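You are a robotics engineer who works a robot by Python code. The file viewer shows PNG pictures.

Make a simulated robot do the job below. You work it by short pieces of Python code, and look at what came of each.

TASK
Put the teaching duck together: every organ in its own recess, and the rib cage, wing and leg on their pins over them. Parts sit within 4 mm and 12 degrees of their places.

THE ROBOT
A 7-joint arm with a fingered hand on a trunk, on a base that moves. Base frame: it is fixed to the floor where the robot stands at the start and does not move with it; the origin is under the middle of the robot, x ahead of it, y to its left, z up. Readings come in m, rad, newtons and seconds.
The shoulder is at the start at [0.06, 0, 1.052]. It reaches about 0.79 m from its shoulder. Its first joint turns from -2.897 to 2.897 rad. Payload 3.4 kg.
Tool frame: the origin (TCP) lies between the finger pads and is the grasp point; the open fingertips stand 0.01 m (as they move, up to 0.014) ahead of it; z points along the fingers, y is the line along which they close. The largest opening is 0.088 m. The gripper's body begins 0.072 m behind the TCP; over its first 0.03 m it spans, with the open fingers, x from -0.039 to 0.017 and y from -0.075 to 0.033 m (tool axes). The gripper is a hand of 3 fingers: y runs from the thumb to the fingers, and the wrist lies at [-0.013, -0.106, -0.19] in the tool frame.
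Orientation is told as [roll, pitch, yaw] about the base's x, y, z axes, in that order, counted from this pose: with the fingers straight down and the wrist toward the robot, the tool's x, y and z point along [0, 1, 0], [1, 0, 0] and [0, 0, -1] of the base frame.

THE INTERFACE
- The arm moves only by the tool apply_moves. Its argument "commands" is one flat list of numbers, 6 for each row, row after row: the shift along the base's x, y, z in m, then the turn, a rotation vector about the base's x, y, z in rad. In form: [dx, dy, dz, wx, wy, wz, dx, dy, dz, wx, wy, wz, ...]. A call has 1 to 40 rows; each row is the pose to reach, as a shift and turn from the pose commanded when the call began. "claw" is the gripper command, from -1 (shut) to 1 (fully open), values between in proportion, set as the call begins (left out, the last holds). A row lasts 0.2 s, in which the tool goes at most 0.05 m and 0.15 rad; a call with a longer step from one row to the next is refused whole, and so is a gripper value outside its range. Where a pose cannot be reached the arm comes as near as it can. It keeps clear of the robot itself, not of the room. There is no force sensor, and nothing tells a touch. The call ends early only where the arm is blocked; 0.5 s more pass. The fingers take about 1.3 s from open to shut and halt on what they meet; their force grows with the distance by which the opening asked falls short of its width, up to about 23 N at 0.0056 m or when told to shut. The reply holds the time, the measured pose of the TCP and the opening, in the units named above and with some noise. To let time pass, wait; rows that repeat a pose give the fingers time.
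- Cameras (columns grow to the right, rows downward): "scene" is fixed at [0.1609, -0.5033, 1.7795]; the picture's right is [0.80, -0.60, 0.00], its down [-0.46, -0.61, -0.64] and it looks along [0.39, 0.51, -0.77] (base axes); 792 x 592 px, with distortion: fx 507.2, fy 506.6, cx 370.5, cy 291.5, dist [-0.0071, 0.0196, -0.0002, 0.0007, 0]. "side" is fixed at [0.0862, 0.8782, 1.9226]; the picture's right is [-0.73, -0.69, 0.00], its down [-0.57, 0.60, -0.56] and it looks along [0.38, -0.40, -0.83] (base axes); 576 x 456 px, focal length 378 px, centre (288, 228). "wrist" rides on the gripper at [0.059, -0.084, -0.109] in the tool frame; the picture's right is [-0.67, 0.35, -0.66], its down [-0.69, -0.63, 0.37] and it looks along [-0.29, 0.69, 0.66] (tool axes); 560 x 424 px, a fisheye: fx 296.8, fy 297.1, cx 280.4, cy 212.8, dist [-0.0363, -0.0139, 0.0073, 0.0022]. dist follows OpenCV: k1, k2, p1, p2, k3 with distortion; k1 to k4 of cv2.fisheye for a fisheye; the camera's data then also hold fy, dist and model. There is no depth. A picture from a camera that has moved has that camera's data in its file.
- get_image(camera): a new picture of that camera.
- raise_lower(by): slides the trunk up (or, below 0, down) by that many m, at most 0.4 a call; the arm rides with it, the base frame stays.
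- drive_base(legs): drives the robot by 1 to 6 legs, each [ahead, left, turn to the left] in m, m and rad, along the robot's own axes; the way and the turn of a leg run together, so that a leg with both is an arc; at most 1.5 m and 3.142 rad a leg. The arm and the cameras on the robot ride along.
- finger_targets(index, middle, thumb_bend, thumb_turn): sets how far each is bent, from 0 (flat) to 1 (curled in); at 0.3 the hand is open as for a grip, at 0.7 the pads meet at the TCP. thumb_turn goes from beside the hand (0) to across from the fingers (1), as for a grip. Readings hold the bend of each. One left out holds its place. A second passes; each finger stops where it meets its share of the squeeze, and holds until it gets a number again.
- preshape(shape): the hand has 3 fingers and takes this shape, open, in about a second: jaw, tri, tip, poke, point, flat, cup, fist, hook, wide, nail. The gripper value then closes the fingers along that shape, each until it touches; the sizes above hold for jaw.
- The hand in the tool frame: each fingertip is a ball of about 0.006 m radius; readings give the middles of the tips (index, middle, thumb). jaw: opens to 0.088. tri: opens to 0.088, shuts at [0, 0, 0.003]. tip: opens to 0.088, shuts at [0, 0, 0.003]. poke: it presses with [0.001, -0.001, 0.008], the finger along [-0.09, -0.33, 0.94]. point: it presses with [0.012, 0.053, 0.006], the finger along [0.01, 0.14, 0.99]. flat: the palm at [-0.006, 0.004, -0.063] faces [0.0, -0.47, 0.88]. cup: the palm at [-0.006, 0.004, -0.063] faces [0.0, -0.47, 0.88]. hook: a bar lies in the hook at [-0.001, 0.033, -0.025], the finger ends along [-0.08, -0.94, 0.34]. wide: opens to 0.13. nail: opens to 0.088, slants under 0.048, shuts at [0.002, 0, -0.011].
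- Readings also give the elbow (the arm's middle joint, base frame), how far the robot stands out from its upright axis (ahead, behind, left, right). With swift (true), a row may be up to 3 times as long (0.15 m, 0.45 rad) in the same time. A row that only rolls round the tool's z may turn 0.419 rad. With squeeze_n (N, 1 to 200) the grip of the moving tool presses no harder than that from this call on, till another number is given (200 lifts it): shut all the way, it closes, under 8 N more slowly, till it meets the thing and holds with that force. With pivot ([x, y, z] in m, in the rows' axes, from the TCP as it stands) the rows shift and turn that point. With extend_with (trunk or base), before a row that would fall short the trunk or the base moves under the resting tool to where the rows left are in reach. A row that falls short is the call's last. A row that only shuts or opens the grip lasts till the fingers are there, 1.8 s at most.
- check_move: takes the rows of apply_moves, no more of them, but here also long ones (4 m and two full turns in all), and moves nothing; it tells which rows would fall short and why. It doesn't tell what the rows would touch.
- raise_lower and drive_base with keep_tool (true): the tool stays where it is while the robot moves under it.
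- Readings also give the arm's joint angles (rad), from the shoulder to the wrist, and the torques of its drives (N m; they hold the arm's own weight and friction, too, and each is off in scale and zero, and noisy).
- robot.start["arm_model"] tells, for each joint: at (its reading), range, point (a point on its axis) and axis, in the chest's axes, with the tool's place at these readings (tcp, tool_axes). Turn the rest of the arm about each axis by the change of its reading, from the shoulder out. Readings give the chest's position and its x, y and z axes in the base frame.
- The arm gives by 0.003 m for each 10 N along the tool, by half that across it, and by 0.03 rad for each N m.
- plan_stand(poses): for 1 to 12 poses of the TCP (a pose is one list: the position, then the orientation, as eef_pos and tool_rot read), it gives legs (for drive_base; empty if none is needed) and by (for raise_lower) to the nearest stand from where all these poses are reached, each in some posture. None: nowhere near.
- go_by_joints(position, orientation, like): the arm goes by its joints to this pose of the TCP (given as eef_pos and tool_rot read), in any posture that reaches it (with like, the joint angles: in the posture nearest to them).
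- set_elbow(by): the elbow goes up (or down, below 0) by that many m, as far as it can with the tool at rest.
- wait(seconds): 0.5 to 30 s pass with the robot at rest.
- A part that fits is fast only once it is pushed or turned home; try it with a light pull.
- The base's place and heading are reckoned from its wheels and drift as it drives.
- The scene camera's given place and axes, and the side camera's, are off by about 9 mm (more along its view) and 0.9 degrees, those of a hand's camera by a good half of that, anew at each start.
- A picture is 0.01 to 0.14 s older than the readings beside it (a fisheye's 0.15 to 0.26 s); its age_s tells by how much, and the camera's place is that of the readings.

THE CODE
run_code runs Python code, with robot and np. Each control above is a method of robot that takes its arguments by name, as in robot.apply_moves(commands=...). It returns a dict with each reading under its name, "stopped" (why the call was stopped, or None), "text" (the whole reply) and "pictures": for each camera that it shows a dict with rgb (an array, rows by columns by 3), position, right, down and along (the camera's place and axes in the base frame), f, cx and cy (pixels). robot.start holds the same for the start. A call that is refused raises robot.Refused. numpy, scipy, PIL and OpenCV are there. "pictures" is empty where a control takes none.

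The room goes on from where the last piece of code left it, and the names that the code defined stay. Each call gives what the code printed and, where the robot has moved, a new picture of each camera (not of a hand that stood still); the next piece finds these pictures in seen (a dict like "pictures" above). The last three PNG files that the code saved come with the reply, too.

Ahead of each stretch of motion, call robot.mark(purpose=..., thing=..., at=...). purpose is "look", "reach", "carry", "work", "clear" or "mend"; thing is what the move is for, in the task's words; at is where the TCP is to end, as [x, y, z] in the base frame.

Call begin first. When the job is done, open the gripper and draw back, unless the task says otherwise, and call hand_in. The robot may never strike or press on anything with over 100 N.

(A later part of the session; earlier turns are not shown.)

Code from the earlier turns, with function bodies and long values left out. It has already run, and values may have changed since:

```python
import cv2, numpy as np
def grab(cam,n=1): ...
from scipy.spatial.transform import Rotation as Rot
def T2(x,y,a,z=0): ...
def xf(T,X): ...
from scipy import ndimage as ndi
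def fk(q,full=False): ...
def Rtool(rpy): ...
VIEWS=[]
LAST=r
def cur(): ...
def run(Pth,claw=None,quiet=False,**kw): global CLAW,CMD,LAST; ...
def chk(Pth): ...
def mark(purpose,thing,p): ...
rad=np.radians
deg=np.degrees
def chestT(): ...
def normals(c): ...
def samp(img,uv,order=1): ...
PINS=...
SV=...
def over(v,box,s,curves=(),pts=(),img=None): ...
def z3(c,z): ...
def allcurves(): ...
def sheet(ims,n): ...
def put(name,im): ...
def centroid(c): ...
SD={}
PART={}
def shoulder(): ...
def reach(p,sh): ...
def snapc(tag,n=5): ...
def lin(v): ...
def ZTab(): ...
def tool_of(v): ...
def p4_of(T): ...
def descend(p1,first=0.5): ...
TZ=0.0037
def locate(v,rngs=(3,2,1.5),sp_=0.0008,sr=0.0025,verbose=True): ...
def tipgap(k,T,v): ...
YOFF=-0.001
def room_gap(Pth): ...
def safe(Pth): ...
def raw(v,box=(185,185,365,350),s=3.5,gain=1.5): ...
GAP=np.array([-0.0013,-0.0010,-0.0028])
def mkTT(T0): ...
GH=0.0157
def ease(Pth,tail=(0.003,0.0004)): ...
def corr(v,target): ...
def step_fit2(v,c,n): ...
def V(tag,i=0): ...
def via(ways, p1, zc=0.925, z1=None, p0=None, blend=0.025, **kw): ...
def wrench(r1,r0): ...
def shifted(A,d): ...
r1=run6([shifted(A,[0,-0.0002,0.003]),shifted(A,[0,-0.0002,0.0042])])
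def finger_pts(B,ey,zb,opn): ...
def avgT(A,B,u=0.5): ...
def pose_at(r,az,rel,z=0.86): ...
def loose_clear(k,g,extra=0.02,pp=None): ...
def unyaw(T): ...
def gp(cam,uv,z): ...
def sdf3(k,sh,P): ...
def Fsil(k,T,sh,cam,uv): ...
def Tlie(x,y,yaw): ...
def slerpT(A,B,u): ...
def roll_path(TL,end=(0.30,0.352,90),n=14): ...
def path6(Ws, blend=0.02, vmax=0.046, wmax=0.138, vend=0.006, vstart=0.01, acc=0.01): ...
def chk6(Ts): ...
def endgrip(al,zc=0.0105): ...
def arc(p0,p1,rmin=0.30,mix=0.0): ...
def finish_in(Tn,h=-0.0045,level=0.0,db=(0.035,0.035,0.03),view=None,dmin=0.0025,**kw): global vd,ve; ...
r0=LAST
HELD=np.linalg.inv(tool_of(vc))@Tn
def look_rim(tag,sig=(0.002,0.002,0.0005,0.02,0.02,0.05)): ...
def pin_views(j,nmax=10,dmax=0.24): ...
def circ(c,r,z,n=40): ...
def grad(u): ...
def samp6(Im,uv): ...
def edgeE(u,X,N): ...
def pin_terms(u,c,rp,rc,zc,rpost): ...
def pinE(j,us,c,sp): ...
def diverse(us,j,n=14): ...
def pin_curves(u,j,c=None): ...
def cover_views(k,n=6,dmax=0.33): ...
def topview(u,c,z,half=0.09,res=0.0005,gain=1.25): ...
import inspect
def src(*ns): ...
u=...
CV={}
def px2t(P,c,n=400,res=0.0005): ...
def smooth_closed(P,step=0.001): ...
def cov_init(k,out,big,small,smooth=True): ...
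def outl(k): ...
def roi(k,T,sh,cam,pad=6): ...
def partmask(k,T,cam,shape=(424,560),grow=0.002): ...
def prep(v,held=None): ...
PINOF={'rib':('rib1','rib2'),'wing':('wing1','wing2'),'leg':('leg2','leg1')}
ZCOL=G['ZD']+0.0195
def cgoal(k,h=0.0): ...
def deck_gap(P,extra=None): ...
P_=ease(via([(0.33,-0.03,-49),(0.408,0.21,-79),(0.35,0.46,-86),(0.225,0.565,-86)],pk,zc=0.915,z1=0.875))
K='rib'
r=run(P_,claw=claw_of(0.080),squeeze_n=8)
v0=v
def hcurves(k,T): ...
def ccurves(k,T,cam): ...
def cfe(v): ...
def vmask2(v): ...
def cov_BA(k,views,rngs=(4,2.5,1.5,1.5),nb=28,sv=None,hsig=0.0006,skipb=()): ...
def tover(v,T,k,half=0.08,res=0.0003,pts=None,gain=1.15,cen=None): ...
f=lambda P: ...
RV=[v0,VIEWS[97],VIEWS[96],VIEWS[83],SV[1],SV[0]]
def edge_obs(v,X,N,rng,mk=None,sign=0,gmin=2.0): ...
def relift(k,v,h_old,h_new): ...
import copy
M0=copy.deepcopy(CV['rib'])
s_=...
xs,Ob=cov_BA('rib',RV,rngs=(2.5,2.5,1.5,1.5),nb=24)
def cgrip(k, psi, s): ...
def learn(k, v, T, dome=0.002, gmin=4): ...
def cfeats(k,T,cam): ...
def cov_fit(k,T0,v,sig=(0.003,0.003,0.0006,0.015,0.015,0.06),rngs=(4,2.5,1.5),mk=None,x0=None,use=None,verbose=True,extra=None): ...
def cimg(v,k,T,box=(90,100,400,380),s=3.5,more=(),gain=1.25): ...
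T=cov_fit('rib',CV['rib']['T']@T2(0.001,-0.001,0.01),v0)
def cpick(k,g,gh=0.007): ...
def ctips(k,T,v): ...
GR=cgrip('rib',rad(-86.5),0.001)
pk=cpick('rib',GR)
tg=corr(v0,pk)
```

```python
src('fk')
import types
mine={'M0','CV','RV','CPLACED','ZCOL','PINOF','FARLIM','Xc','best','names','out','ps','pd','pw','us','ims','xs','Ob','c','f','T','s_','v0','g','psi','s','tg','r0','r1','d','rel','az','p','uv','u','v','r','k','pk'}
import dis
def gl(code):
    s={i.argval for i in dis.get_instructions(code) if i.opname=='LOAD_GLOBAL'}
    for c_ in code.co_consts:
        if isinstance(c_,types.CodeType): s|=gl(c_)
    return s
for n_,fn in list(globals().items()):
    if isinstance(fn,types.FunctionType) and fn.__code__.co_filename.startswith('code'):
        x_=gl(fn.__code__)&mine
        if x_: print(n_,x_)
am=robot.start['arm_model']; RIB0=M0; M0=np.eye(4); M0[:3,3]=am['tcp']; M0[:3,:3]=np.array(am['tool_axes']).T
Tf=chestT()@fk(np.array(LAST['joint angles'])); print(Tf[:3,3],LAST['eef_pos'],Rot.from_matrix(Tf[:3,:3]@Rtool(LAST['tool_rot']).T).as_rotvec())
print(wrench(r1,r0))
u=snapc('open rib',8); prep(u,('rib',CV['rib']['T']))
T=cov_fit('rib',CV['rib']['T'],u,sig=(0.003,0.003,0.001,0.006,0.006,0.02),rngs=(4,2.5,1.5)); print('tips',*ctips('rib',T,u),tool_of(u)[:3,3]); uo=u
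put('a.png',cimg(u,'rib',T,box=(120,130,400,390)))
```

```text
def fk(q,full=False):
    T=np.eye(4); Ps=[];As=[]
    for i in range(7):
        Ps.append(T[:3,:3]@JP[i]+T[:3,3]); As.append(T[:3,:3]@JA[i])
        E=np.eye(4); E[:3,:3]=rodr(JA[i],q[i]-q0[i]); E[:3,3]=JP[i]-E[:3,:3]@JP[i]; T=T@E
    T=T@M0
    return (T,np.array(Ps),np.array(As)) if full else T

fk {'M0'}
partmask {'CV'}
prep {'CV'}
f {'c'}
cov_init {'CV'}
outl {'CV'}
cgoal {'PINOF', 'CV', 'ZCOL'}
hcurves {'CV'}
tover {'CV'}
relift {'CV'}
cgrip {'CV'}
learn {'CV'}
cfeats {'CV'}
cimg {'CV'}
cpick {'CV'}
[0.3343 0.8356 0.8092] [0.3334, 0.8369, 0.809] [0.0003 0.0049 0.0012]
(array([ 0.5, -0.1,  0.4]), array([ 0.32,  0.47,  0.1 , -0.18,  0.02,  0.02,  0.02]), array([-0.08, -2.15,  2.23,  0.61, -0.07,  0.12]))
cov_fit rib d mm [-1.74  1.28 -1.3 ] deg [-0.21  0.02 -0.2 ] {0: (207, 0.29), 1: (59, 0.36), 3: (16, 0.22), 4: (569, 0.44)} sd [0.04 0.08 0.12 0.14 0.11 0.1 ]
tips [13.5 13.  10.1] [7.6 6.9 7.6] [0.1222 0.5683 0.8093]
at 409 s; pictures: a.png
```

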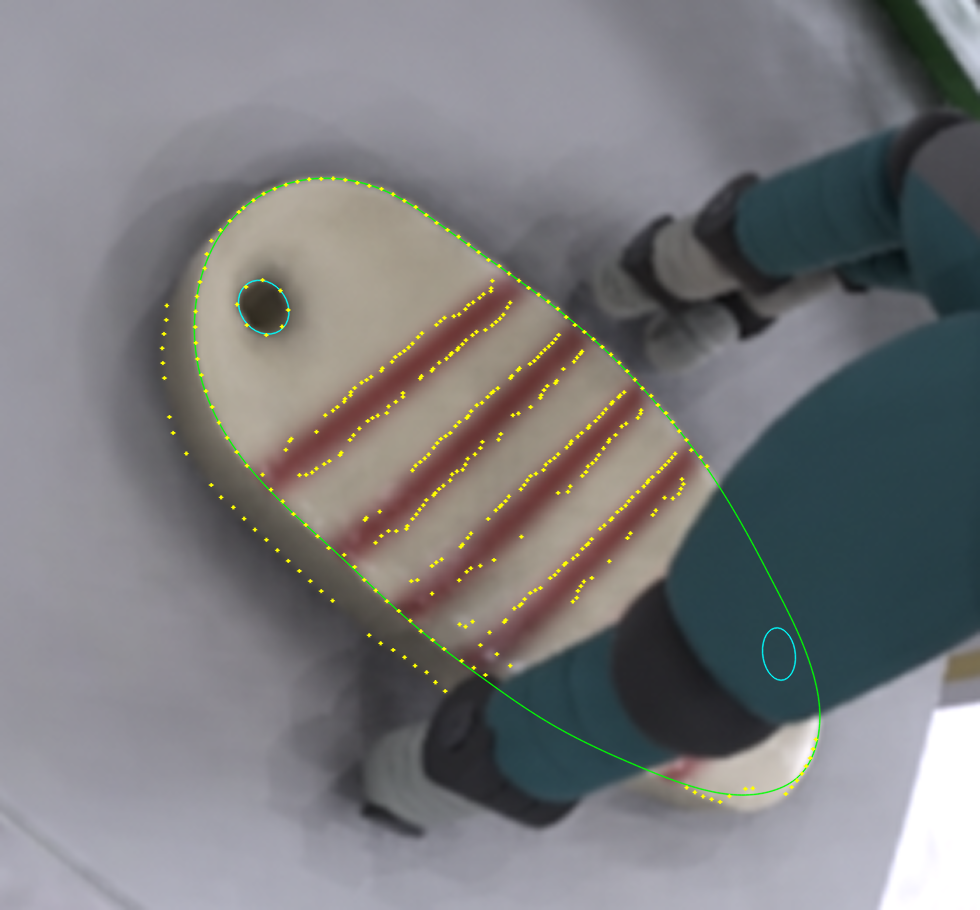

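```python
r=run([cur()],claw=-1,squeeze_n=8); print(r['fingertips'],wrench(r,r1))
u=snapc('grip rib',8); prep(u,('rib',CV['rib']['T']))
T=cov_fit('rib',uo['Tn'],u,sig=(0.003,0.003,0.001,0.006,0.006,0.06),rngs=(6,4,2.5,1.5)); print('tips',*ctips('rib',T,u)); ug=u
put('a.png',cimg(u,'rib',T,box=(120,130,400,390)))
```

```text
t 410.9 rows 1 stop None err mm [-0.9  1.  -1.7] rot [-0.003 -0.001 -0.001] w 0.0537 q [-1.808, 0.864, -0.328, 1.84, 0.194, 1.133, 2.873] chest z 1.1085
[[0.0056, 0.0342, 0.0029], [-0.0094, 0.0342, 0.0027], [0.0001, -0.0318, 0.0013]] (array([-0. ,  0.4, -0.7]), array([-0.21, -0.27, -0.06,  0.11,  0.02, -0.02,  0.03]), array([ 0.42,  1.61, -1.81, -0.36,  0.08, -0.05]))
cov_fit rib d mm [ 0.   -1.36  0.48] deg [-0.07 -0.03 -0.15] {0: (162, 0.32), 1: (66, 0.3), 3: (16, 0.22), 4: (515, 0.44)} sd [0.04 0.09 0.13 0.16 0.11 0.12]
tips [-0.4 -0.3 -3.4] [6.5 6.7 8.3]
at 411 s; pictures: scene, wrist, side, a.png
```

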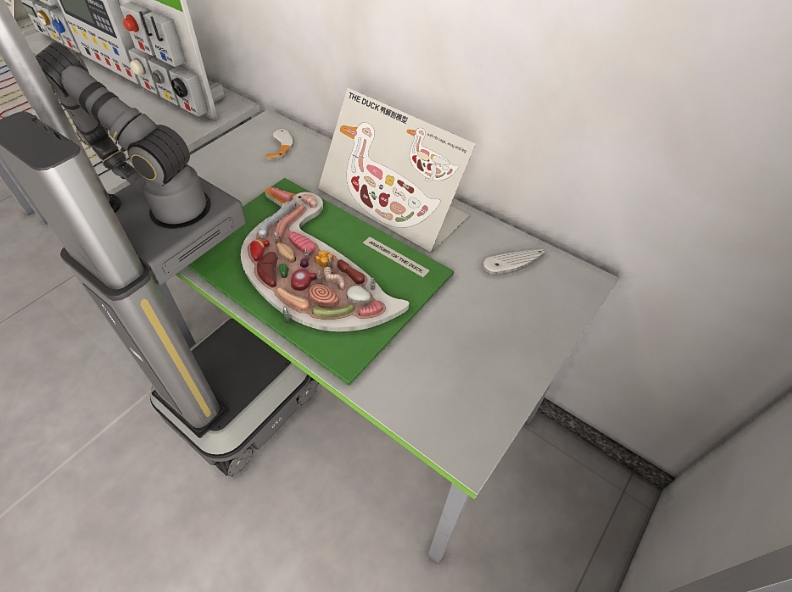

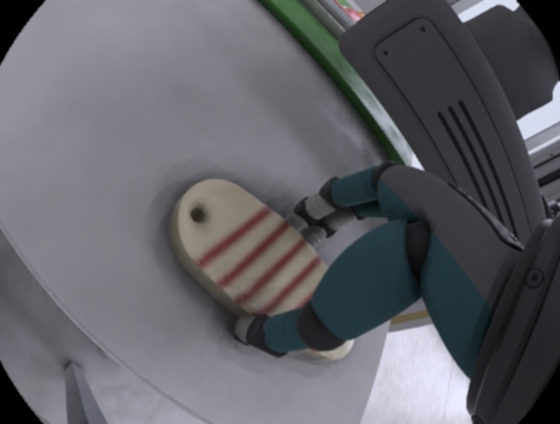

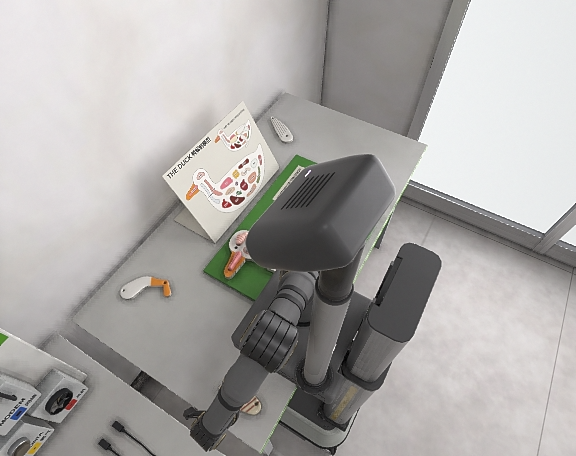

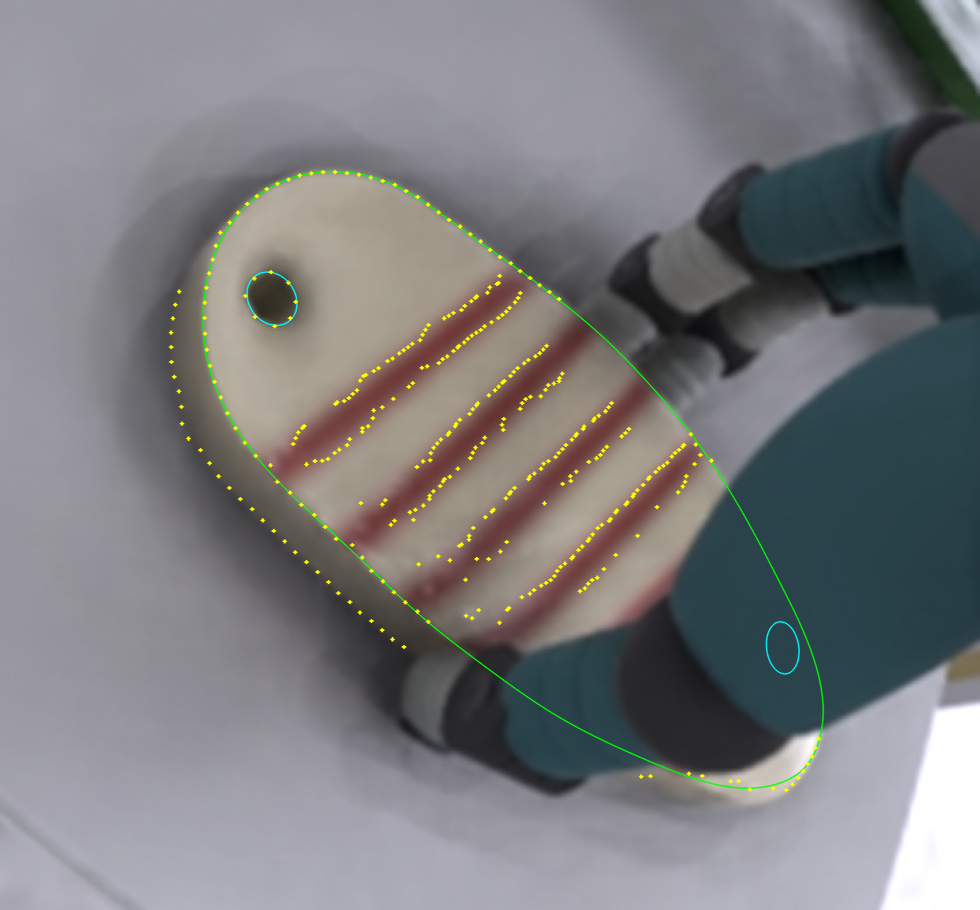

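```python
def hold_ref(k,u):
    global HELD,HELD0
    T=u['Tn']; CV[k]['tex']=learn(k,u,T); CV[k]['T']=T; HELD=np.linalg.inv(tool_of(u))@T; HELD0=HELD.copy()
def clook(tag,loc=True,sig=(0.003,0.003,0.001,0.02,0.02,0.06),rngs=(5,3,1.5),n=8,**kw):
    global HELD
    v=snapc(tag,n); prep(v,(K,tool_of(v)@HELD)); T=cov_fit(K,tool_of(v)@HELD,v,sig=sig,rngs=rngs,**kw); E=np.linalg.inv(tool_of(v))@T
    if loc:
        prep(v,(K,T)); locate(v,verbose=False); prep(v,(K,tool_of(v)@E)); locate(v,(1.5,))
    D=E@np.linalg.inv(HELD0); print('in hand since grip: mm',((E[:3,3]-HELD0[:3,3])*1e3).round(1),'deg',deg(Rot.from_matrix(D[:3,:3]).as_rotvec()).round(1),'tips',*ctips(K,tool_of(v)@E,v))
    HELD=E; v['Tn']=tool_of(v)@E; v['held']=K; return v
def herr(k,T):
    H=xf(T,z3(CV[k]['holes'],0)); P=np.array([PINS[j] for j in PINOF[k]])
    return 'holes-pins mm',((H[:,:2]-P)*1e3).round(1).tolist(),'over collar',((H[:,2]-ZCOL)*1e3).round(1),'tilt',deg(np.array([-T[1,2],T[0,2]])).round(1)
def cplace(k,h): return p4_of(cgoal(k,h)@np.linalg.inv(HELD))
hold_ref('rib',ug); pl=cplace('rib',0.0225); print(pl,deg(pl[3]))
mark('carry','rib cage',pl); p=cur(); r=run(ease(np.array([p+[0,0,0.004,0],p+[0,0,0.010,0],p+[0,0,0.015,0]]),tail=(0.0004,)))
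v=clook('lift rib',loc=False); put('a.png',cimg(v,'rib',v['Tn'],box=(120,130,400,390),s=3))
EX=xf(HELD,np.vstack([z3(CV['rib']['out'][::4],z) for z in(0,0.012)]))
P_=ease(via([(0.235,0.562,-98),(0.335,0.455,-120),(0.36,0.28,-148),(0.31,0.13,-174)],pl,zc=0.875,z1=0.915,wmax=0.12,vmax=0.042,acc=0.008))
print(len(P_),chk(P_)[:100],room_gap(P_),deck_gap(P_,EX))
for p in P_[::2]: d,rel,az=reach(p,shoulder()); print(p[:3].round(3),round(deg(p[3])),round(d,3),round(deg(rel)))
```

```text
[0.2239 0.0553 0.8843 3.0381] 174.07105361625247
t 412.0 rows 4 stop None err mm [-0.5 -0.2 -1.6] rot [-0.003 -0.001 -0.001] w 0.0526 q [-1.817, 0.817, -0.339, 1.857, 0.183, 1.159, 2.876] chest z 1.1085
cov_fit rib d mm [ 0.38 -1.63 -0.1 ] deg [-0.18  0.9  -0.47] {0: (158, 0.34), 1: (64, 0.18), 3: (15, 0.3), 4: (437, 0.38)} sd [0.05 0.09 0.13 0.18 0.13 0.12]
in hand since grip: mm [0.  1.7 0.1] deg [-0.1 -0.9  0.5] tips [-2.5 -2.3 -2.7] [5.4 5.7 8.5]
24 every row is in reach
fingertips at the last pose, as now bent (base frame): [[0.512, 0.348, 0.879], (np.float64(0.08853141275476349), np.float64(0.19031360832653454)) 0.03
[0.123 0.568 0.84 ] -87 0.395 -174
[0.148 0.57  0.875] -89 0.395 -172
[0.226 0.564 0.877] -97 0.412 -167
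[0.294 0.518 0.882] -109 0.41 -164
[0.338 0.447 0.888] -121 0.395 -162
[0.359 0.367 0.895] -134 0.378 -160
[0.36  0.285 0.901] -147 0.364 -158
[0.346 0.205 0.907] -161 0.359 -155
[0.31  0.131 0.912] -174 0.354 -152
[0.255 0.078 0.915] -182 0.341 -147
[0.224 0.056 0.896] -186 0.337 -143
[0.224 0.055 0.885] -186 0.337 -143
at 412 s; pictures: scene, wrist, side, a.png
```

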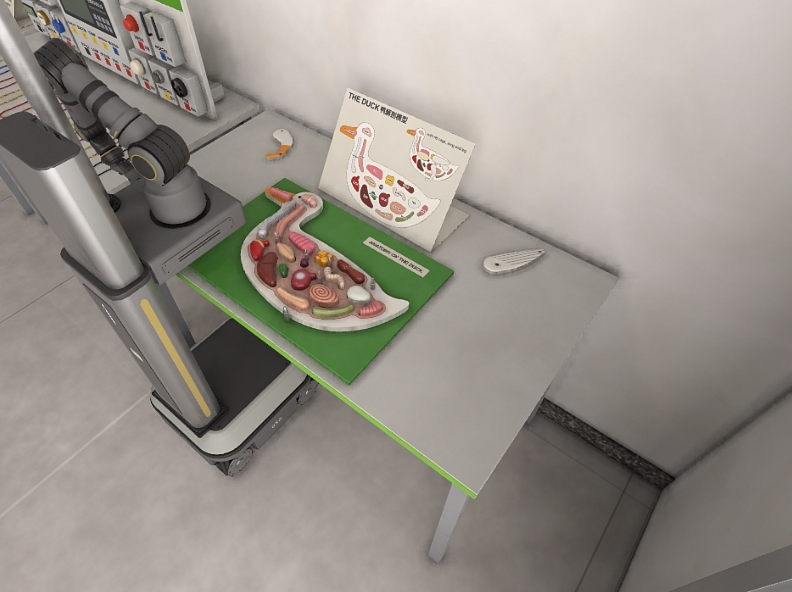

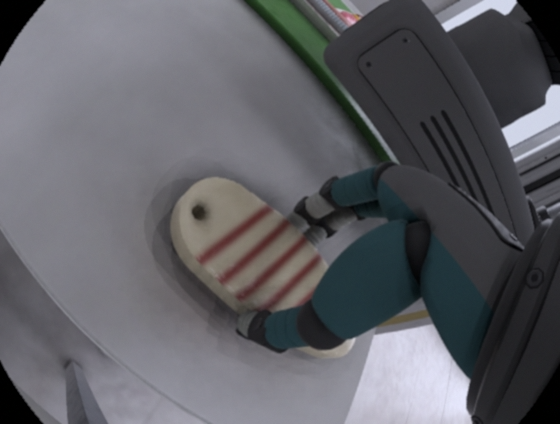

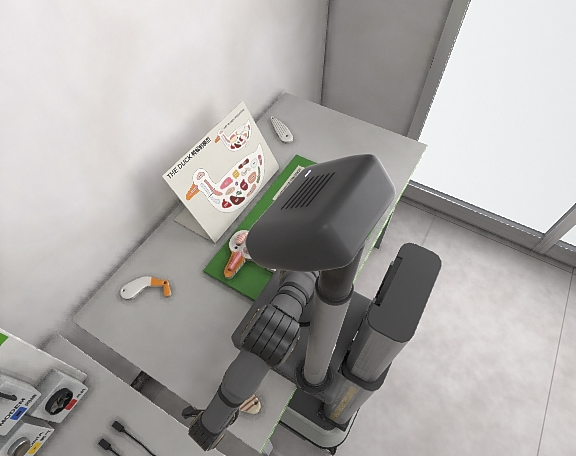

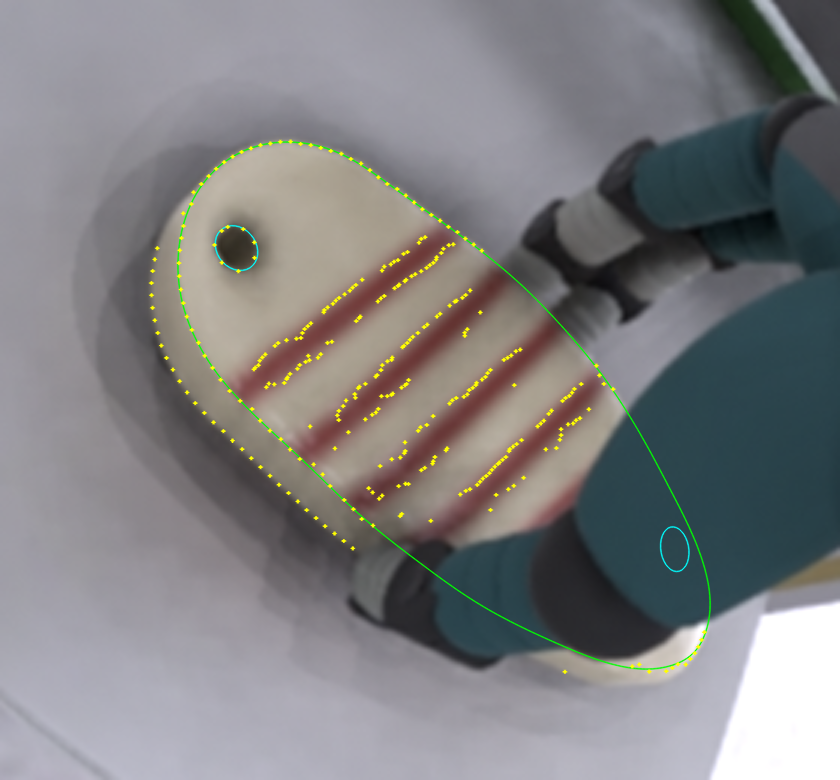

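```python
pl=cplace('rib',0.0235)
P_=ease(via([(0.235,0.562,-98),(0.335,0.455,-120),(0.36,0.28,-148),(0.31,0.13,-174)],pl,zc=0.875,z1=0.915,wmax=0.12,vmax=0.042,acc=0.008)); safe(P_)
mark('carry','rib cage',pl); rh=run(P_)
v=clook('hover rib pins'); print(*herr('rib',v['Tn'])); vh=v
pc=sum([pin_curves(v,j) for j in PINS],[])
put('a.png',cimg(v,'rib',v['Tn'],box=(100,100,420,400),s=3.5,more=pc))
put('b.png',over(v,(0,0,560,424),2.2,list(allcurves())+pc))
```

```text
t 417.8 rows 24 stop None err mm [ 0.  -1.5 -1. ] rot [ 0.002  0.001 -0.   ] w 0.0001 q [-0.161, 0.796, -1.0, 2.135, 0.257, 1.066, 2.204] chest z 1.1107
cov_fit rib d mm [-0.25 -0.91  1.22] deg [-1.73 -2.34  2.13] {0: (105, 0.62), 1: (62, 0.82), 4: (59, 0.77)} sd [0.19 0.17 0.34 0.32 0.39 0.24]
locate n 29 med 0.071 vs readings mm [-0.   0.1 -0. ] mrad [0.2 0.1 0.1] sd mm [0.77 0.85 0.54]
in hand since grip: mm [ 1.3  1.2 -1.1] deg [ 2.4  0.6 -1.7] tips [-33.7 -34.2 -29.5] [5.  6.4 6.2]
holes-pins mm [[-1.0, -0.9], [2.7, -0.9]] over collar [22.8 24.3] tilt [-0.6 -2.1]
at 418 s; pictures: scene, wrist, side, a.png, b.png
```

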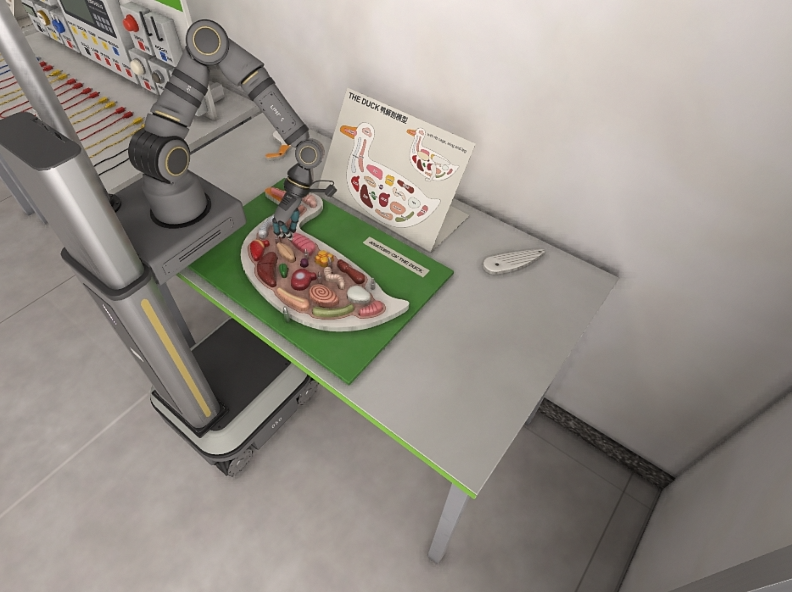

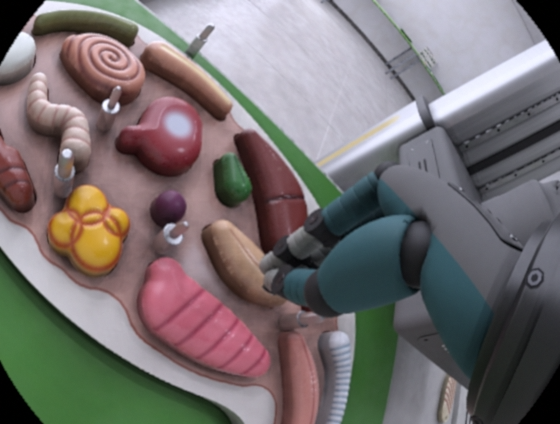

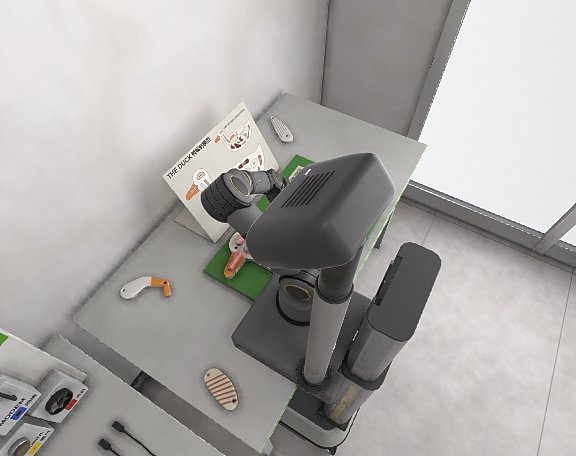

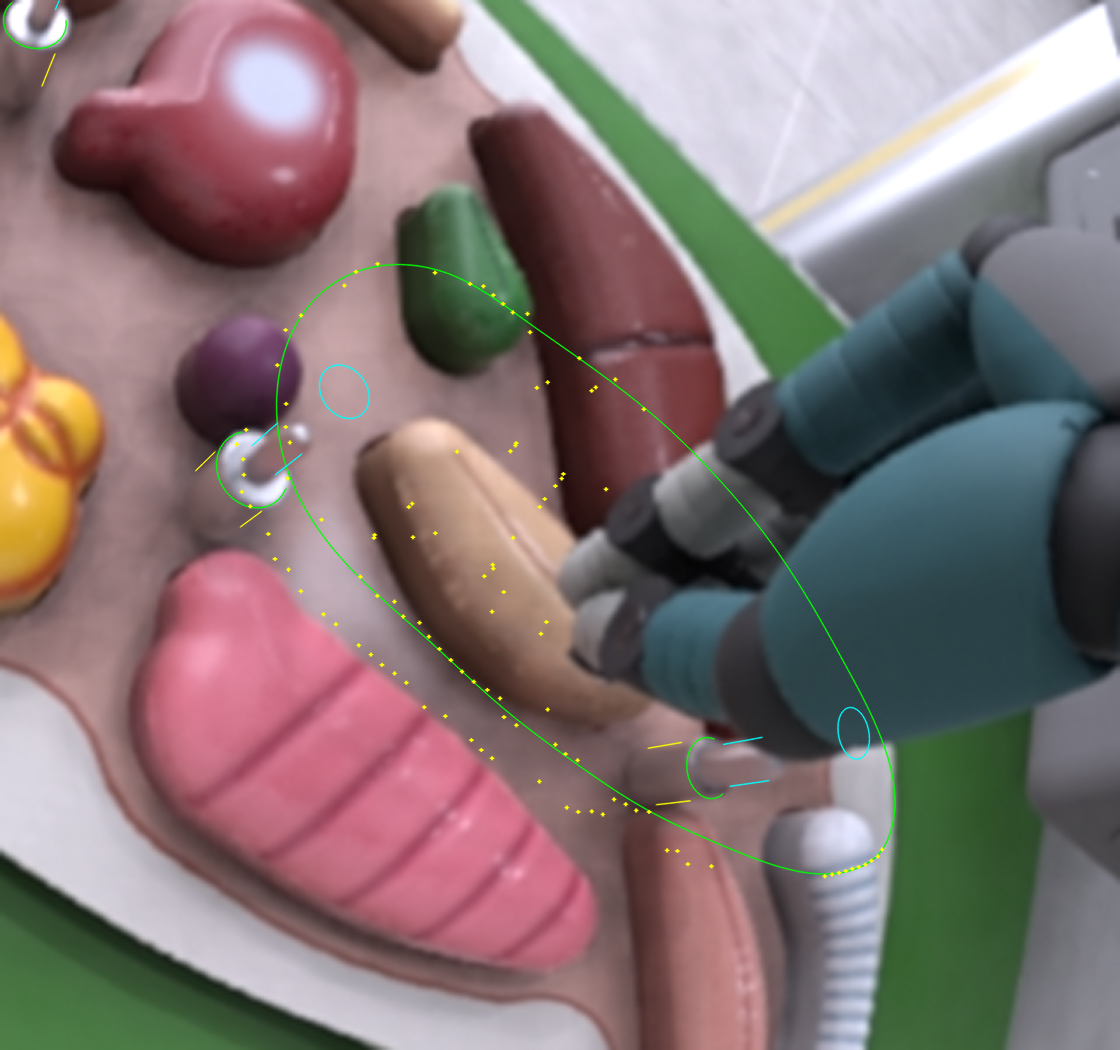

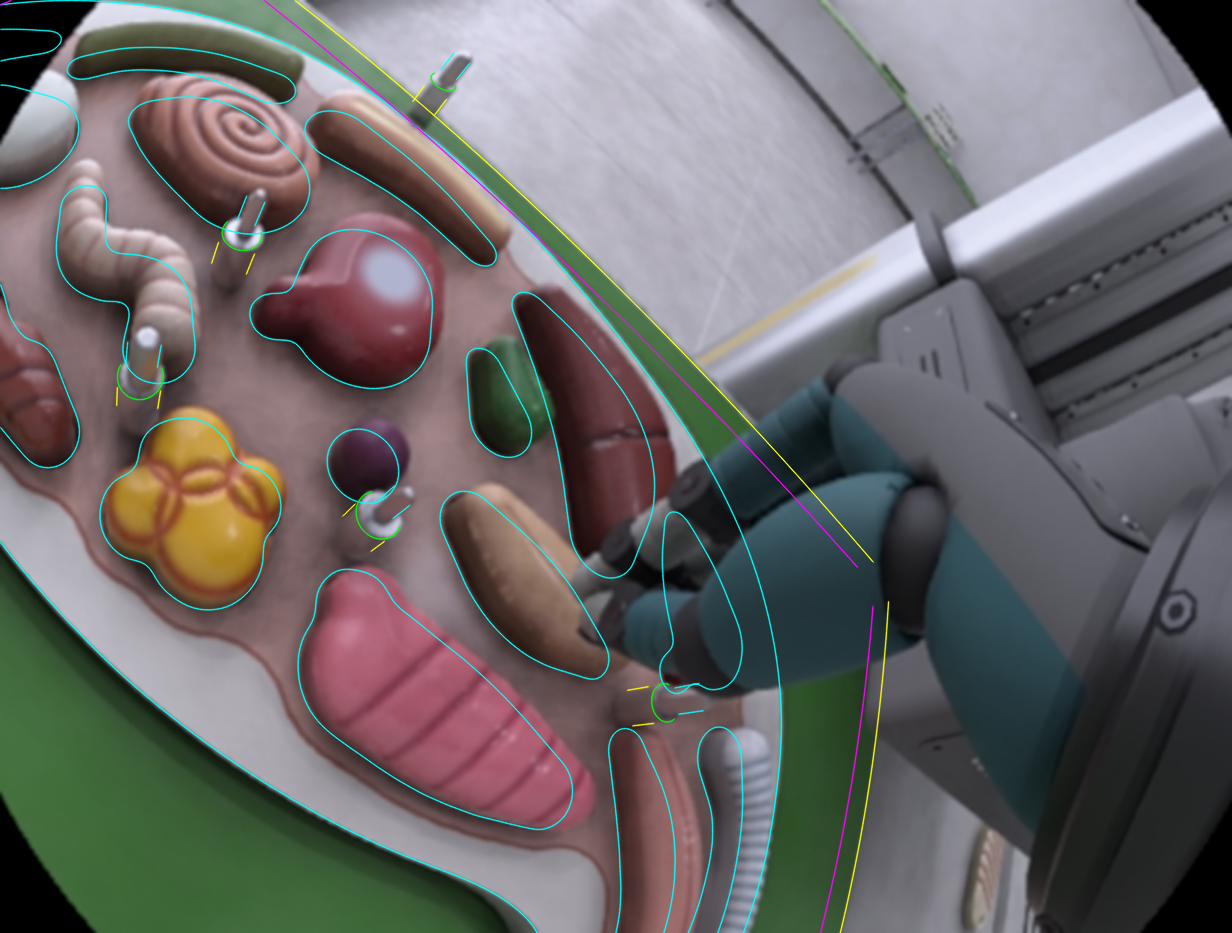

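```python
print('GAP',GAP,'GH',GH,'TZ',TZ)
for w_ in VIEWS:
    if 'tips' in w_ and (w_['tag'].startswith(('grip','lift','open')) or w_.get('held')):
        t_=w_['tips']*1e3; print(w_['i'],w_['tag'][:22].ljust(22),'y',t_[:,1].round(1),'z',t_[:,2].round(1),'x',t_[:,0].round(1),'bend',np.round(w_['p']['r'].get('bend',[0]),3))
pd=grab('side',8); sv2=dict(tag='side2',img=pd['f32'],rgb=pd['rgb'],cam=SV[1]['cam'],kind=SV[1]['kind'])
put('a.png',np.hstack([topview(SV[1],(0.14,0.567),0.812,0.11,0.0004,1.0),topview(sv2,(0.14,0.567),0.812,0.11,0.0004,1.0)]))
vl=V('lift rib'); put('b.png',sheet([raw(w_,box=(215,180,345,360),s=3.4,gain=1.7) for w_ in(uo,ug,vl)],3))
```

```text
GAP [-0.0013 -0.001  -0.0028] GH 0.0157 TZ 0.0037
5 grip heart             y [ 19.5  22.7 -25.1] z [2.8 3.7 3.3] x [ 4.4 -8.9  0. ] bend [0]
10 grip provent           y [ 17.2  17.5 -18.1] z [3.6 2.8 1.9] x [ 4.8 -9.3  0. ] bend [0]
11 over provent           y [ 16.2  17.9 -18. ] z [2.7 3.5 1.5] x [ 4.6 -8.4  0.8] bend [0]
15 grip kidney            y [ 12.9  10.8 -13.6] z [4.4 3.4 1.4] x [ 5.1 -8.6  0.2] bend [0]
16 over kidney            y [ 11.9  10.6 -14.5] z [3.1 3.5 3.3] x [  6.3 -10.8  -0.2] bend [0]
18 over kidney            y [ 12.8   9.5 -13.5] z [2.7 2.9 1.8] x [ 4.7 -9.3 -0.1] bend [0]
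19 over kidney            y [ 12.8   9.5 -13.5] z [2.7 2.9 1.8] x [ 4.7 -9.3 -0.1] bend [0]
23 grip trachea           y [  8.6   9.4 -12. ] z [3.1 3.2 1.7] x [ 5.4 -8.9  0.3] bend [0]
24 over trachea           y [  9.4   9.4 -12. ] z [3.7 3.2 1.7] x [ 4.8 -8.9  0.3] bend [0]
28 grip gizzard           y [ 22.1  24.8 -32.1] z [1.9 4.2 2.8] x [ 5.4 -9.6 -0.2] bend [0]
29 over gizzard           y [ 20.6  23.2 -33.7] z [4.3 4.6 3.1] x [ 4.7 -8.9  0.7] bend [0]
33 grip egg               y [ 33.2  32.3 -34.5] z [4.1 4.1 3. ] x [ 4.4 -9.4 -0.2] bend [0]
34 over egg               y [ 31.3  31.7 -33.1] z [2.8 2.6 1.2] x [  5.8 -10.7  -0.2] bend [0]
38 grip ovary             y [ 22.1  21.4 -23.8] z [2.9 3.1 1.6] x [  4.9 -10.5  -0.3] bend [0]
39 over ovary             y [ 21.2  21.4 -23.8] z [3.9 3.1 1.6] x [  5.5 -10.5  -0.3] bend [0]
43 grip oviduct           y [  8.6   7.5 -14.5] z [3.2 4.1 3. ] x [ 5.  -9.3 -0.1] bend [0]
44 over oviduct           y [  8.6   7.5 -13.7] z [3.2 4.1 2.6] x [ 5.  -9.3  0.8] bend [0]
49 grip gullet            y [ 15.5  13.2 -14. ] z [3.5 2.6 2.2] x [ 4.9 -9.9 -0.1] bend [0]
51 over gullet            y [ 15.2  12.8 -15.5] z [3.3 3.1 2.2] x [ 4.2 -9.   0.3] bend [0]
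54 over gullet            y [ 14.   11.9 -14.7] z [3.2 1.7 3.3] x [  4.6 -10.3   1. ] bend [0]
55 hover gullet again     y [ 14.   11.9 -14.7] z [3.2 1.7 3.3] x [  4.6 -10.3   1. ] bend [0]
56 over gullet            y [ 14.   11.9 -14.7] z [3.2 1.7 3.3] x [  4.6 -10.3   1. ] bend [0]
59 over gullet            y [ 14.8  13.3 -15.4] z [2.5 3.  2.8] x [ 4.2 -8.6 -0.3] bend [0]
60 over gullet            y [ 14.9  13.3 -13.9] z [2.7 3.  3.5] x [ 3.6 -8.6 -0.1] bend [0]
61 over gullet            y [ 14.9  13.3 -13.9] z [2.7 3.  3.5] x [ 3.6 -8.6 -0.1] bend [0]
66 grip lung              y [ 22.4  22.  -22.6] z [3.  2.6 2. ] x [ 4.6 -9.3  1.4] bend [0]
67 over lung              y [ 21.2  20.7 -23.5] z [2.9 3.8 1.4] x [ 4.9 -9.1  0. ] bend [0]
72 grip spleen            y [ 12.2  13.3 -13.2] z [2.9 3.1 2. ] x [  4.8 -10.7   0.3] bend [0]
74 over spleen high       y [ 11.5  11.8 -12.4] z [3.2 4.1 3.5] x [ 4.4 -8.9 -0.3] bend [0]
75 over spleen            y [ 11.5  11.6 -12.4] z [3.2 2.6 3.5] x [ 4.4 -9.2 -0.3] bend [0]
79 grip gall              y [ 14.2  14.  -15. ] z [2.8 3.1 2.5] x [ 4.2 -9.4 -0.1] bend [0]
80 over gall              y [ 14.3  13.5 -15. ] z [4.2 3.5 2.5] x [ 5.  -8.9 -0.1] bend [0]
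84 grip tongue            y [ 11.9  15.6 -14.7] z [4.4 3.3 2.1] x [ 5.  -8.1  1.4] bend [0]
85 over tongue            y [ 2.4  1.  -4.1] z [3.1 2.5 3.2] x [ 4.8 -8.7 -0.9] bend [0]
91 grip tongue            y [ 11.1  14.1 -16.9] z [3.8 3.5 2.9] x [ 4.6 -9.8  0.2] bend [0]
92 lifted tongue          y [ 10.8  13.9 -16.9] z [3.3 2.6 2.9] x [  4.9 -10.    0.2] bend [0]
93 over tongue            y [ 10.8  13.9 -16.9] z [3.3 2.6 2.9] x [  4.9 -10.    0.2] bend [0]
97 grip liver             y [ 27.1  25.2 -26.3] z [4.1 2.5 2.3] x [ 5.6 -8.8  0.4] bend [0]
98 over liver             y [ 25.6  25.2 -25.8] z [3.  2.5 3.3] x [ 5.  -8.8 -0.4] bend [0]
103 grip brain             y [ 21.1  25.1 -24.8] z [2.4 3.2 2.3] x [ 5.1 -9.9 -0.8] bend [0]
105 over brain high        y [ 18.8  25.1 -24.8] z [2.3 3.2 2.3] x [ 5.2 -9.9 -0.8] bend [0]
106 over brain             y [ 18.8  25.1 -24.8] z [2.3 3.2 2.3] x [ 5.2 -9.9 -0.8] bend [0]
110 grip caecum            y [ 10.3  10.1 -14.1] z [3.2 2.8 2.5] x [ 5.  -9.4  0.4] bend [0]
111 over caecum            y [ 10.3  10.1 -14.1] z [3.2 2.8 2.5] x [ 5.  -9.4  0.4] bend [0]
116 grip gut               y [ 23.3  21.3 -30.5] z [4.2 3.2 2.5] x [  5.6 -10.1   1.3] bend [0]
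117 over gut               y [ 21.4  22.6 -31.2] z [4.2 3.5 3.3] x [ 5.5 -8.7  1.1] bend [0]
122 grip duodenum          y [ 11.5  15.2 -15.3] z [4.5 2.8 3.3] x [ 5.3 -8.5 -0.1] bend [0]
123 over duodenum          y [ 11.5  14.  -15.3] z [4.5 3.2 3.3] x [ 5.3 -9.2 -0.1] bend [0]
124 over duodenum          y [ 11.5  14.  -15.3] z [4.5 3.2 3.3] x [ 5.3 -9.2 -0.1] bend [0]
128 grip cloaca            y [ 31.   34.4 -34.2] z [2.4 3.5 1.9] x [ 5.3 -8.4  0.6] bend [0]
129 lifted cloaca          y [ 31.   33.1 -34.2] z [2.4 3.5 1.9] x [ 5.3 -9.7  0.6] bend [0]
130 over cloaca            y [ 29.2  32.9 -33.1] z [4.4 3.5 3.4] x [ 5.  -9.7 -0.5] bend [0]
135 open rib               y [ 46.7  46.1 -46.7] z [2.2 2.9 2.3] x [ 5.3 -8.5  0.1] bend [0]
136 grip rib               y [ 34.2  34.2 -31.8] z [2.9 2.7 1.3] x [ 5.6 -9.4  0.1] bend [0]
137 lift rib               y [ 33.9  33.8 -30.8] z [4.2 3.6 1.3] x [ 4.9 -9.6  0.4] bend [0]
138 hover rib pins         y [ 2.3  1.4 -4.2] z [3.4 2.1 2. ] x [ 4.3 -9.9 -1.4] bend [0]
at 418 s; pictures: a.png, b.png
```

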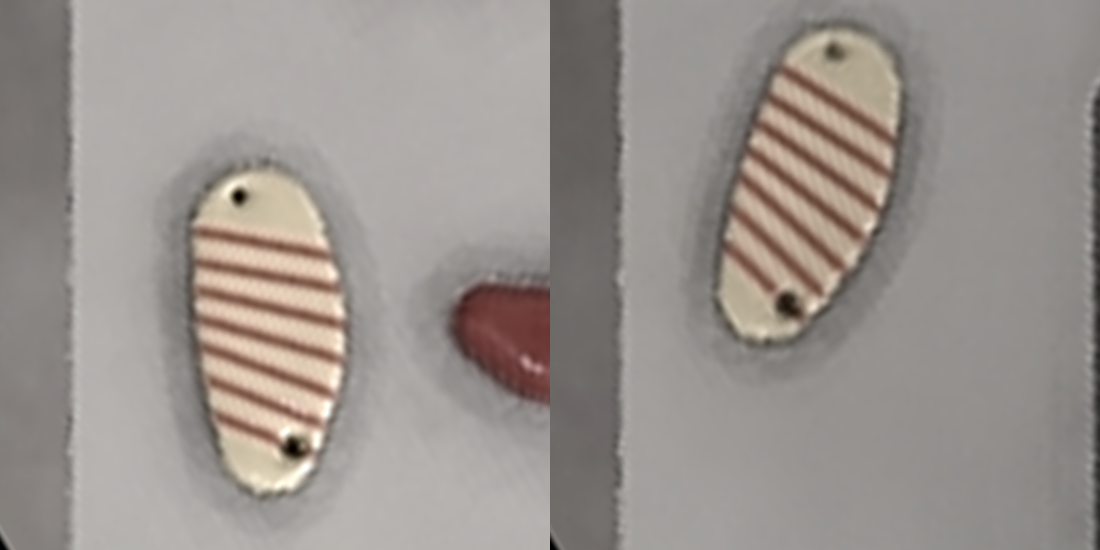

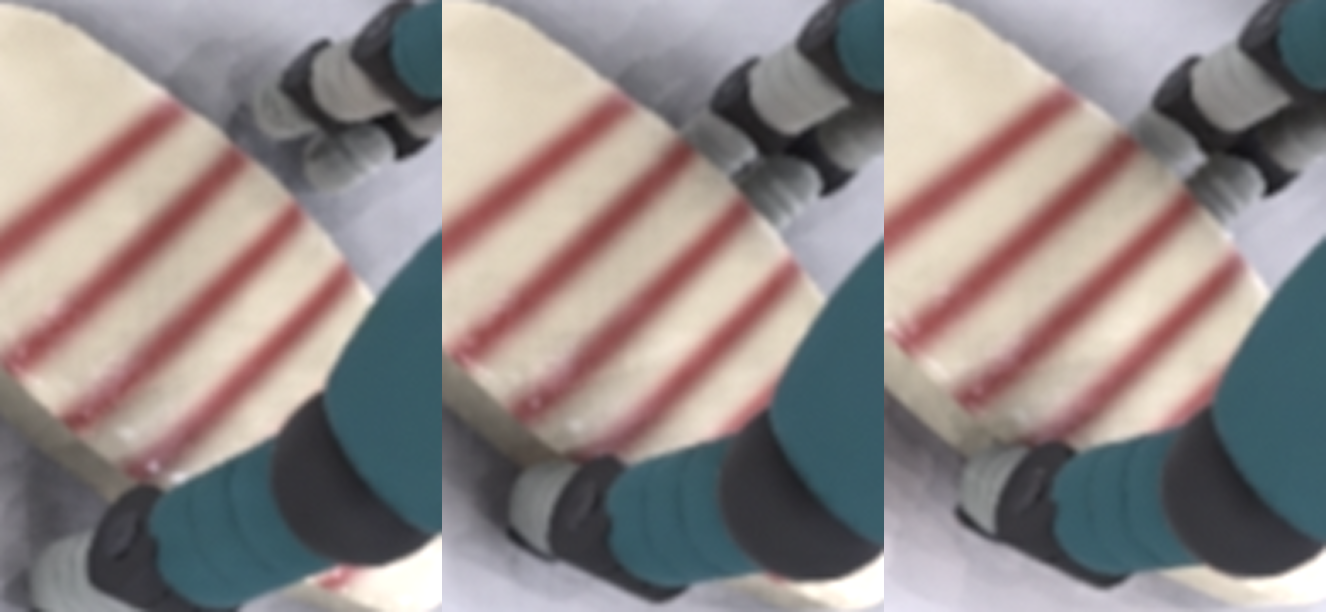

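```python
Hn=px2t([(787-550,303),(835-550,50)],(0.14,0.567),550,0.0004); Ho=px2t([(294,446),(239,196)],(0.14,0.567),550,0.0004)
def from_holes(k,P,z):
    H=CV[k]['holes']; a=np.arctan2(*(P[1]-P[0])[::-1])-np.arctan2(*(H[1]-H[0])[::-1]); T=T2(0,0,a,z); T[:2,3]=P.mean(0)-T[:2,:2]@H.mean(0); return T
To=from_holes('rib',Ho,ZTab()); Tn=from_holes('rib',Hn,ZTab()); print(To[:2,3],deg(np.arctan2(To[1,0],To[0,0])),Tn[:2,3],deg(np.arctan2(Tn[1,0],Tn[0,0])),uo['Tn'][:3,3])
Tn[:2,3]+=uo['Tn'][:2,3]-To[:2,3]; CV['rib']['T']=Tn; VPIN=vh
pk=cpick('rib',GR); pk[2]=ZTab()+0.036; print(pk,deg(pk[3]))
P_=ease(via([(0.31,0.13,-174),(0.36,0.28,-152),(0.345,0.44,-131),(0.265,0.545,-115)],pk,zc=0.91,z1=0.865))
print(len(P_),chk(P_)[:300],room_gap(P_),deck_gap(P_))
for p in P_[::2]: d,rel,az=reach(p,shoulder()); print(p[:3].round(3),round(deg(p[3])),round(d,3),round(deg(rel)))
for w_ in VIEWS:
    if w_['tag'].startswith(('grip','over','lift')) and 'Tn' in w_ and 'tips' in w_ and w_['i']<134:
        k_=w_['tag'].split()[1]
        try: print(w_['i'],w_['tag'],*tipgap(k_,w_['Tn'],w_))
        except Exception as e_: pass
print({k_:(PART[k_]['sh']*1e3).round(1).tolist() for k_ in('egg','cloaca','liver','gut','tongue','kidney','gizzard')})
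```

```text
[0.1206 0.5698] -0.6178356633291544 [0.1782 0.5725] -23.76792025489218 [0.1208 0.5706 0.7995]
[ 0.1788  0.5714  0.8368 -1.9245] -110.26792025489218
21 every row is in reach
fingertips at the last pose, as now bent (base frame): [[0.393, 0.848, 0.833], [0.378, 0.851, 0.834], [0.388, 0.855, 0.834]] (np.float64(0.08559614234263827), np.float64(0.18758922798022287)) 0.029
[0.228 0.057 0.899] 175 0.337 -143
[0.269 0.088 0.909] 180 0.344 -148
[0.324 0.152 0.905] 189 0.357 -154
[0.353 0.234 0.898] 202 0.363 -158
[0.363 0.321 0.889] 213 0.375 -163
[0.354 0.407 0.88 ] 225 0.396 -167
[0.321 0.487 0.873] 236 0.415 -170
[0.259 0.547 0.867] 245 0.422 -175
[0.193 0.568 0.864] 249 0.414 178
[0.179 0.571 0.84 ] 250 0.416 177
[0.179 0.571 0.837] 250 0.416 177
10 grip provent [-1.6 -2.5 -3.4] [16.6 17.4 18.3]
11 over provent [-2.4 -1.7 -3.7] [17.2 16.6 18.4]
15 grip kidney [-1.6 -1.3 -3. ] [14.5 15.5 17.6]
16 over kidney [-1.4  0.6 -1.9] [15.9 15.4 15.5]
18 over kidney [-0.5 -0.4 -1.8] [12.9 12.4 12.3]
19 over kidney [-0.2 -0.3 -1.9] [13.3 12.7 12.1]
23 grip trachea [-2.1 -0.9 -1.9] [16.2 16.  17.7]
24 over trachea [-1.2 -0.8 -1.8] [15.7 15.9 17.4]
28 grip gizzard [-0.8  0.3 -2.8] [17.2 14.9 16.2]
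29 over gizzard [-2.6 -1.6 -0.8] [14.9 15.  15.8]
33 grip egg [-0.2 -0.4 -1.1] [14.6 14.6 15.7]
34 over egg [-2.5 -1.6 -1.5] [15.6 16.  17.7]
38 grip ovary [-1.5 -3.  -1.5] [15.7 15.5 17.2]
39 over ovary [-1.4 -1.9 -2.6] [13.5 14.1 16.3]
43 grip oviduct [-0.8  0.2 -2.4] [16.1 15.2 16.3]
44 over oviduct [-1.8  0.1 -2.7] [15.2 14.  15.8]
49 grip gullet [-1.4 -0.6 -3.4] [14.3 15.2 15.3]
50 over gullet high [-1.1 -1.3 -1.9] [14.  15.1 15.1]
51 over gullet [-1.1 -1.3 -2. ] [13.9 15.  15. ]
54 over gullet [-1.4 -1.  -3.7] [13.5 16.3 13.6]
56 over gullet [-1.4 -1.  -3.6] [13.5 16.2 13.5]
59 over gullet [-0.9 -0.8 -2.4] [14.4 14.8 14.3]
60 over gullet [-1.9 -1.6 -3. ] [15.1 15.5 14.1]
61 over gullet [-1.6 -1.2 -3.3] [14.7 15.2 13.9]
66 grip lung [-0.2 -0.  -4.4] [15.6 16.  16.6]
67 over lung [-2.5 -2.5 -2.4] [17.2 16.9 18.5]
72 grip spleen [-1.6  0.4 -2.3] [15.2 15.  16.1]
74 over spleen high [-2.  -1.5 -3.6] [15.  14.  14.5]
75 over spleen [-1.7 -0.9 -4.2] [14.7 15.7 13.9]
79 grip gall [-0.9 -0.  -2.7] [14.1 13.9 14.4]
80 over gall [-0.7 -0.7 -2.7] [13.1 13.8 14.7]
84 grip tongue [-2.1 -0.1 -3.4] [13.3 14.4 15.5]
85 over tongue [ -5.9  -4.8 -13. ] [10.9 10.7 10.9]
91 grip tongue [-2.1 -0.1 -2.4] [10.4 10.7 11.6]
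92 lifted tongue [-2.8 -0.6 -1.9] [10.9 11.6 12.3]
93 over tongue [-2.9 -0.6 -1.9] [10.9 11.5 12.2]
97 grip liver [-1.6 -0.7 -2. ] [12.5 14.  14.1]
98 over liver [-3.2 -1.  -2.3] [13.5 13.6 13.1]
103 grip brain [-0.4 -0.8 -1.8] [12.6 11.8 12.8]
105 over brain high [-1.3 -1.1 -1.4] [12.6 11.8 12. ]
106 over brain [-1.2 -1.  -1.5] [12.7 11.9 11.7]
110 grip caecum [-0.4 -1.2 -1.9] [10.2 10.6 10.7]
111 over caecum [-0.5 -1.  -1.9] [ 9.4 10.   8.9]
116 grip gut [-1.2 -2.8 -3.4] [10.3 11.4 12.1]
117 over gut [-3.6 -1.4 -2.6] [ 9.9 11.  10.7]
122 grip duodenum [-1.9 -0.2 -3.9] [10.4 12.1 11.7]
123 over duodenum [-2.4 -1.8 -3.5] [10.4 11.6 12.2]
124 over duodenum [-2.4 -1.7 -3.6] [10.3 11.4 12.3]
128 grip cloaca [-0.8  1.8 -3.6] [11.6 10.5 12.3]
129 lifted cloaca [-1.3  0.3 -2.7] [12.2 11.  11.4]
130 over cloaca [-1.9 -1.4 -1.9] [11.5 12.6  9.8]
131 over cloaca [-2.  -2.5 -2. ] [11.6 13.4  9.8]
{'egg': [1.1, 17.3, 8.7, 8.2], 'cloaca': [1.3, 17.6, 8.0, 8.0], 'liver': [1.3, 17.7, 8.5, 7.3], 'gut': [1.5, 14.9, 7.2, 9.9], 'tongue': [1.4, 17.5, 7.3, 10.0], 'kidney': [1.4, 17.3, 7.8, 8.8], 'gizzard': [1.3, 17.0, 8.2, 8.0]}
at 418 s; pictures: scene, wrist, side
```

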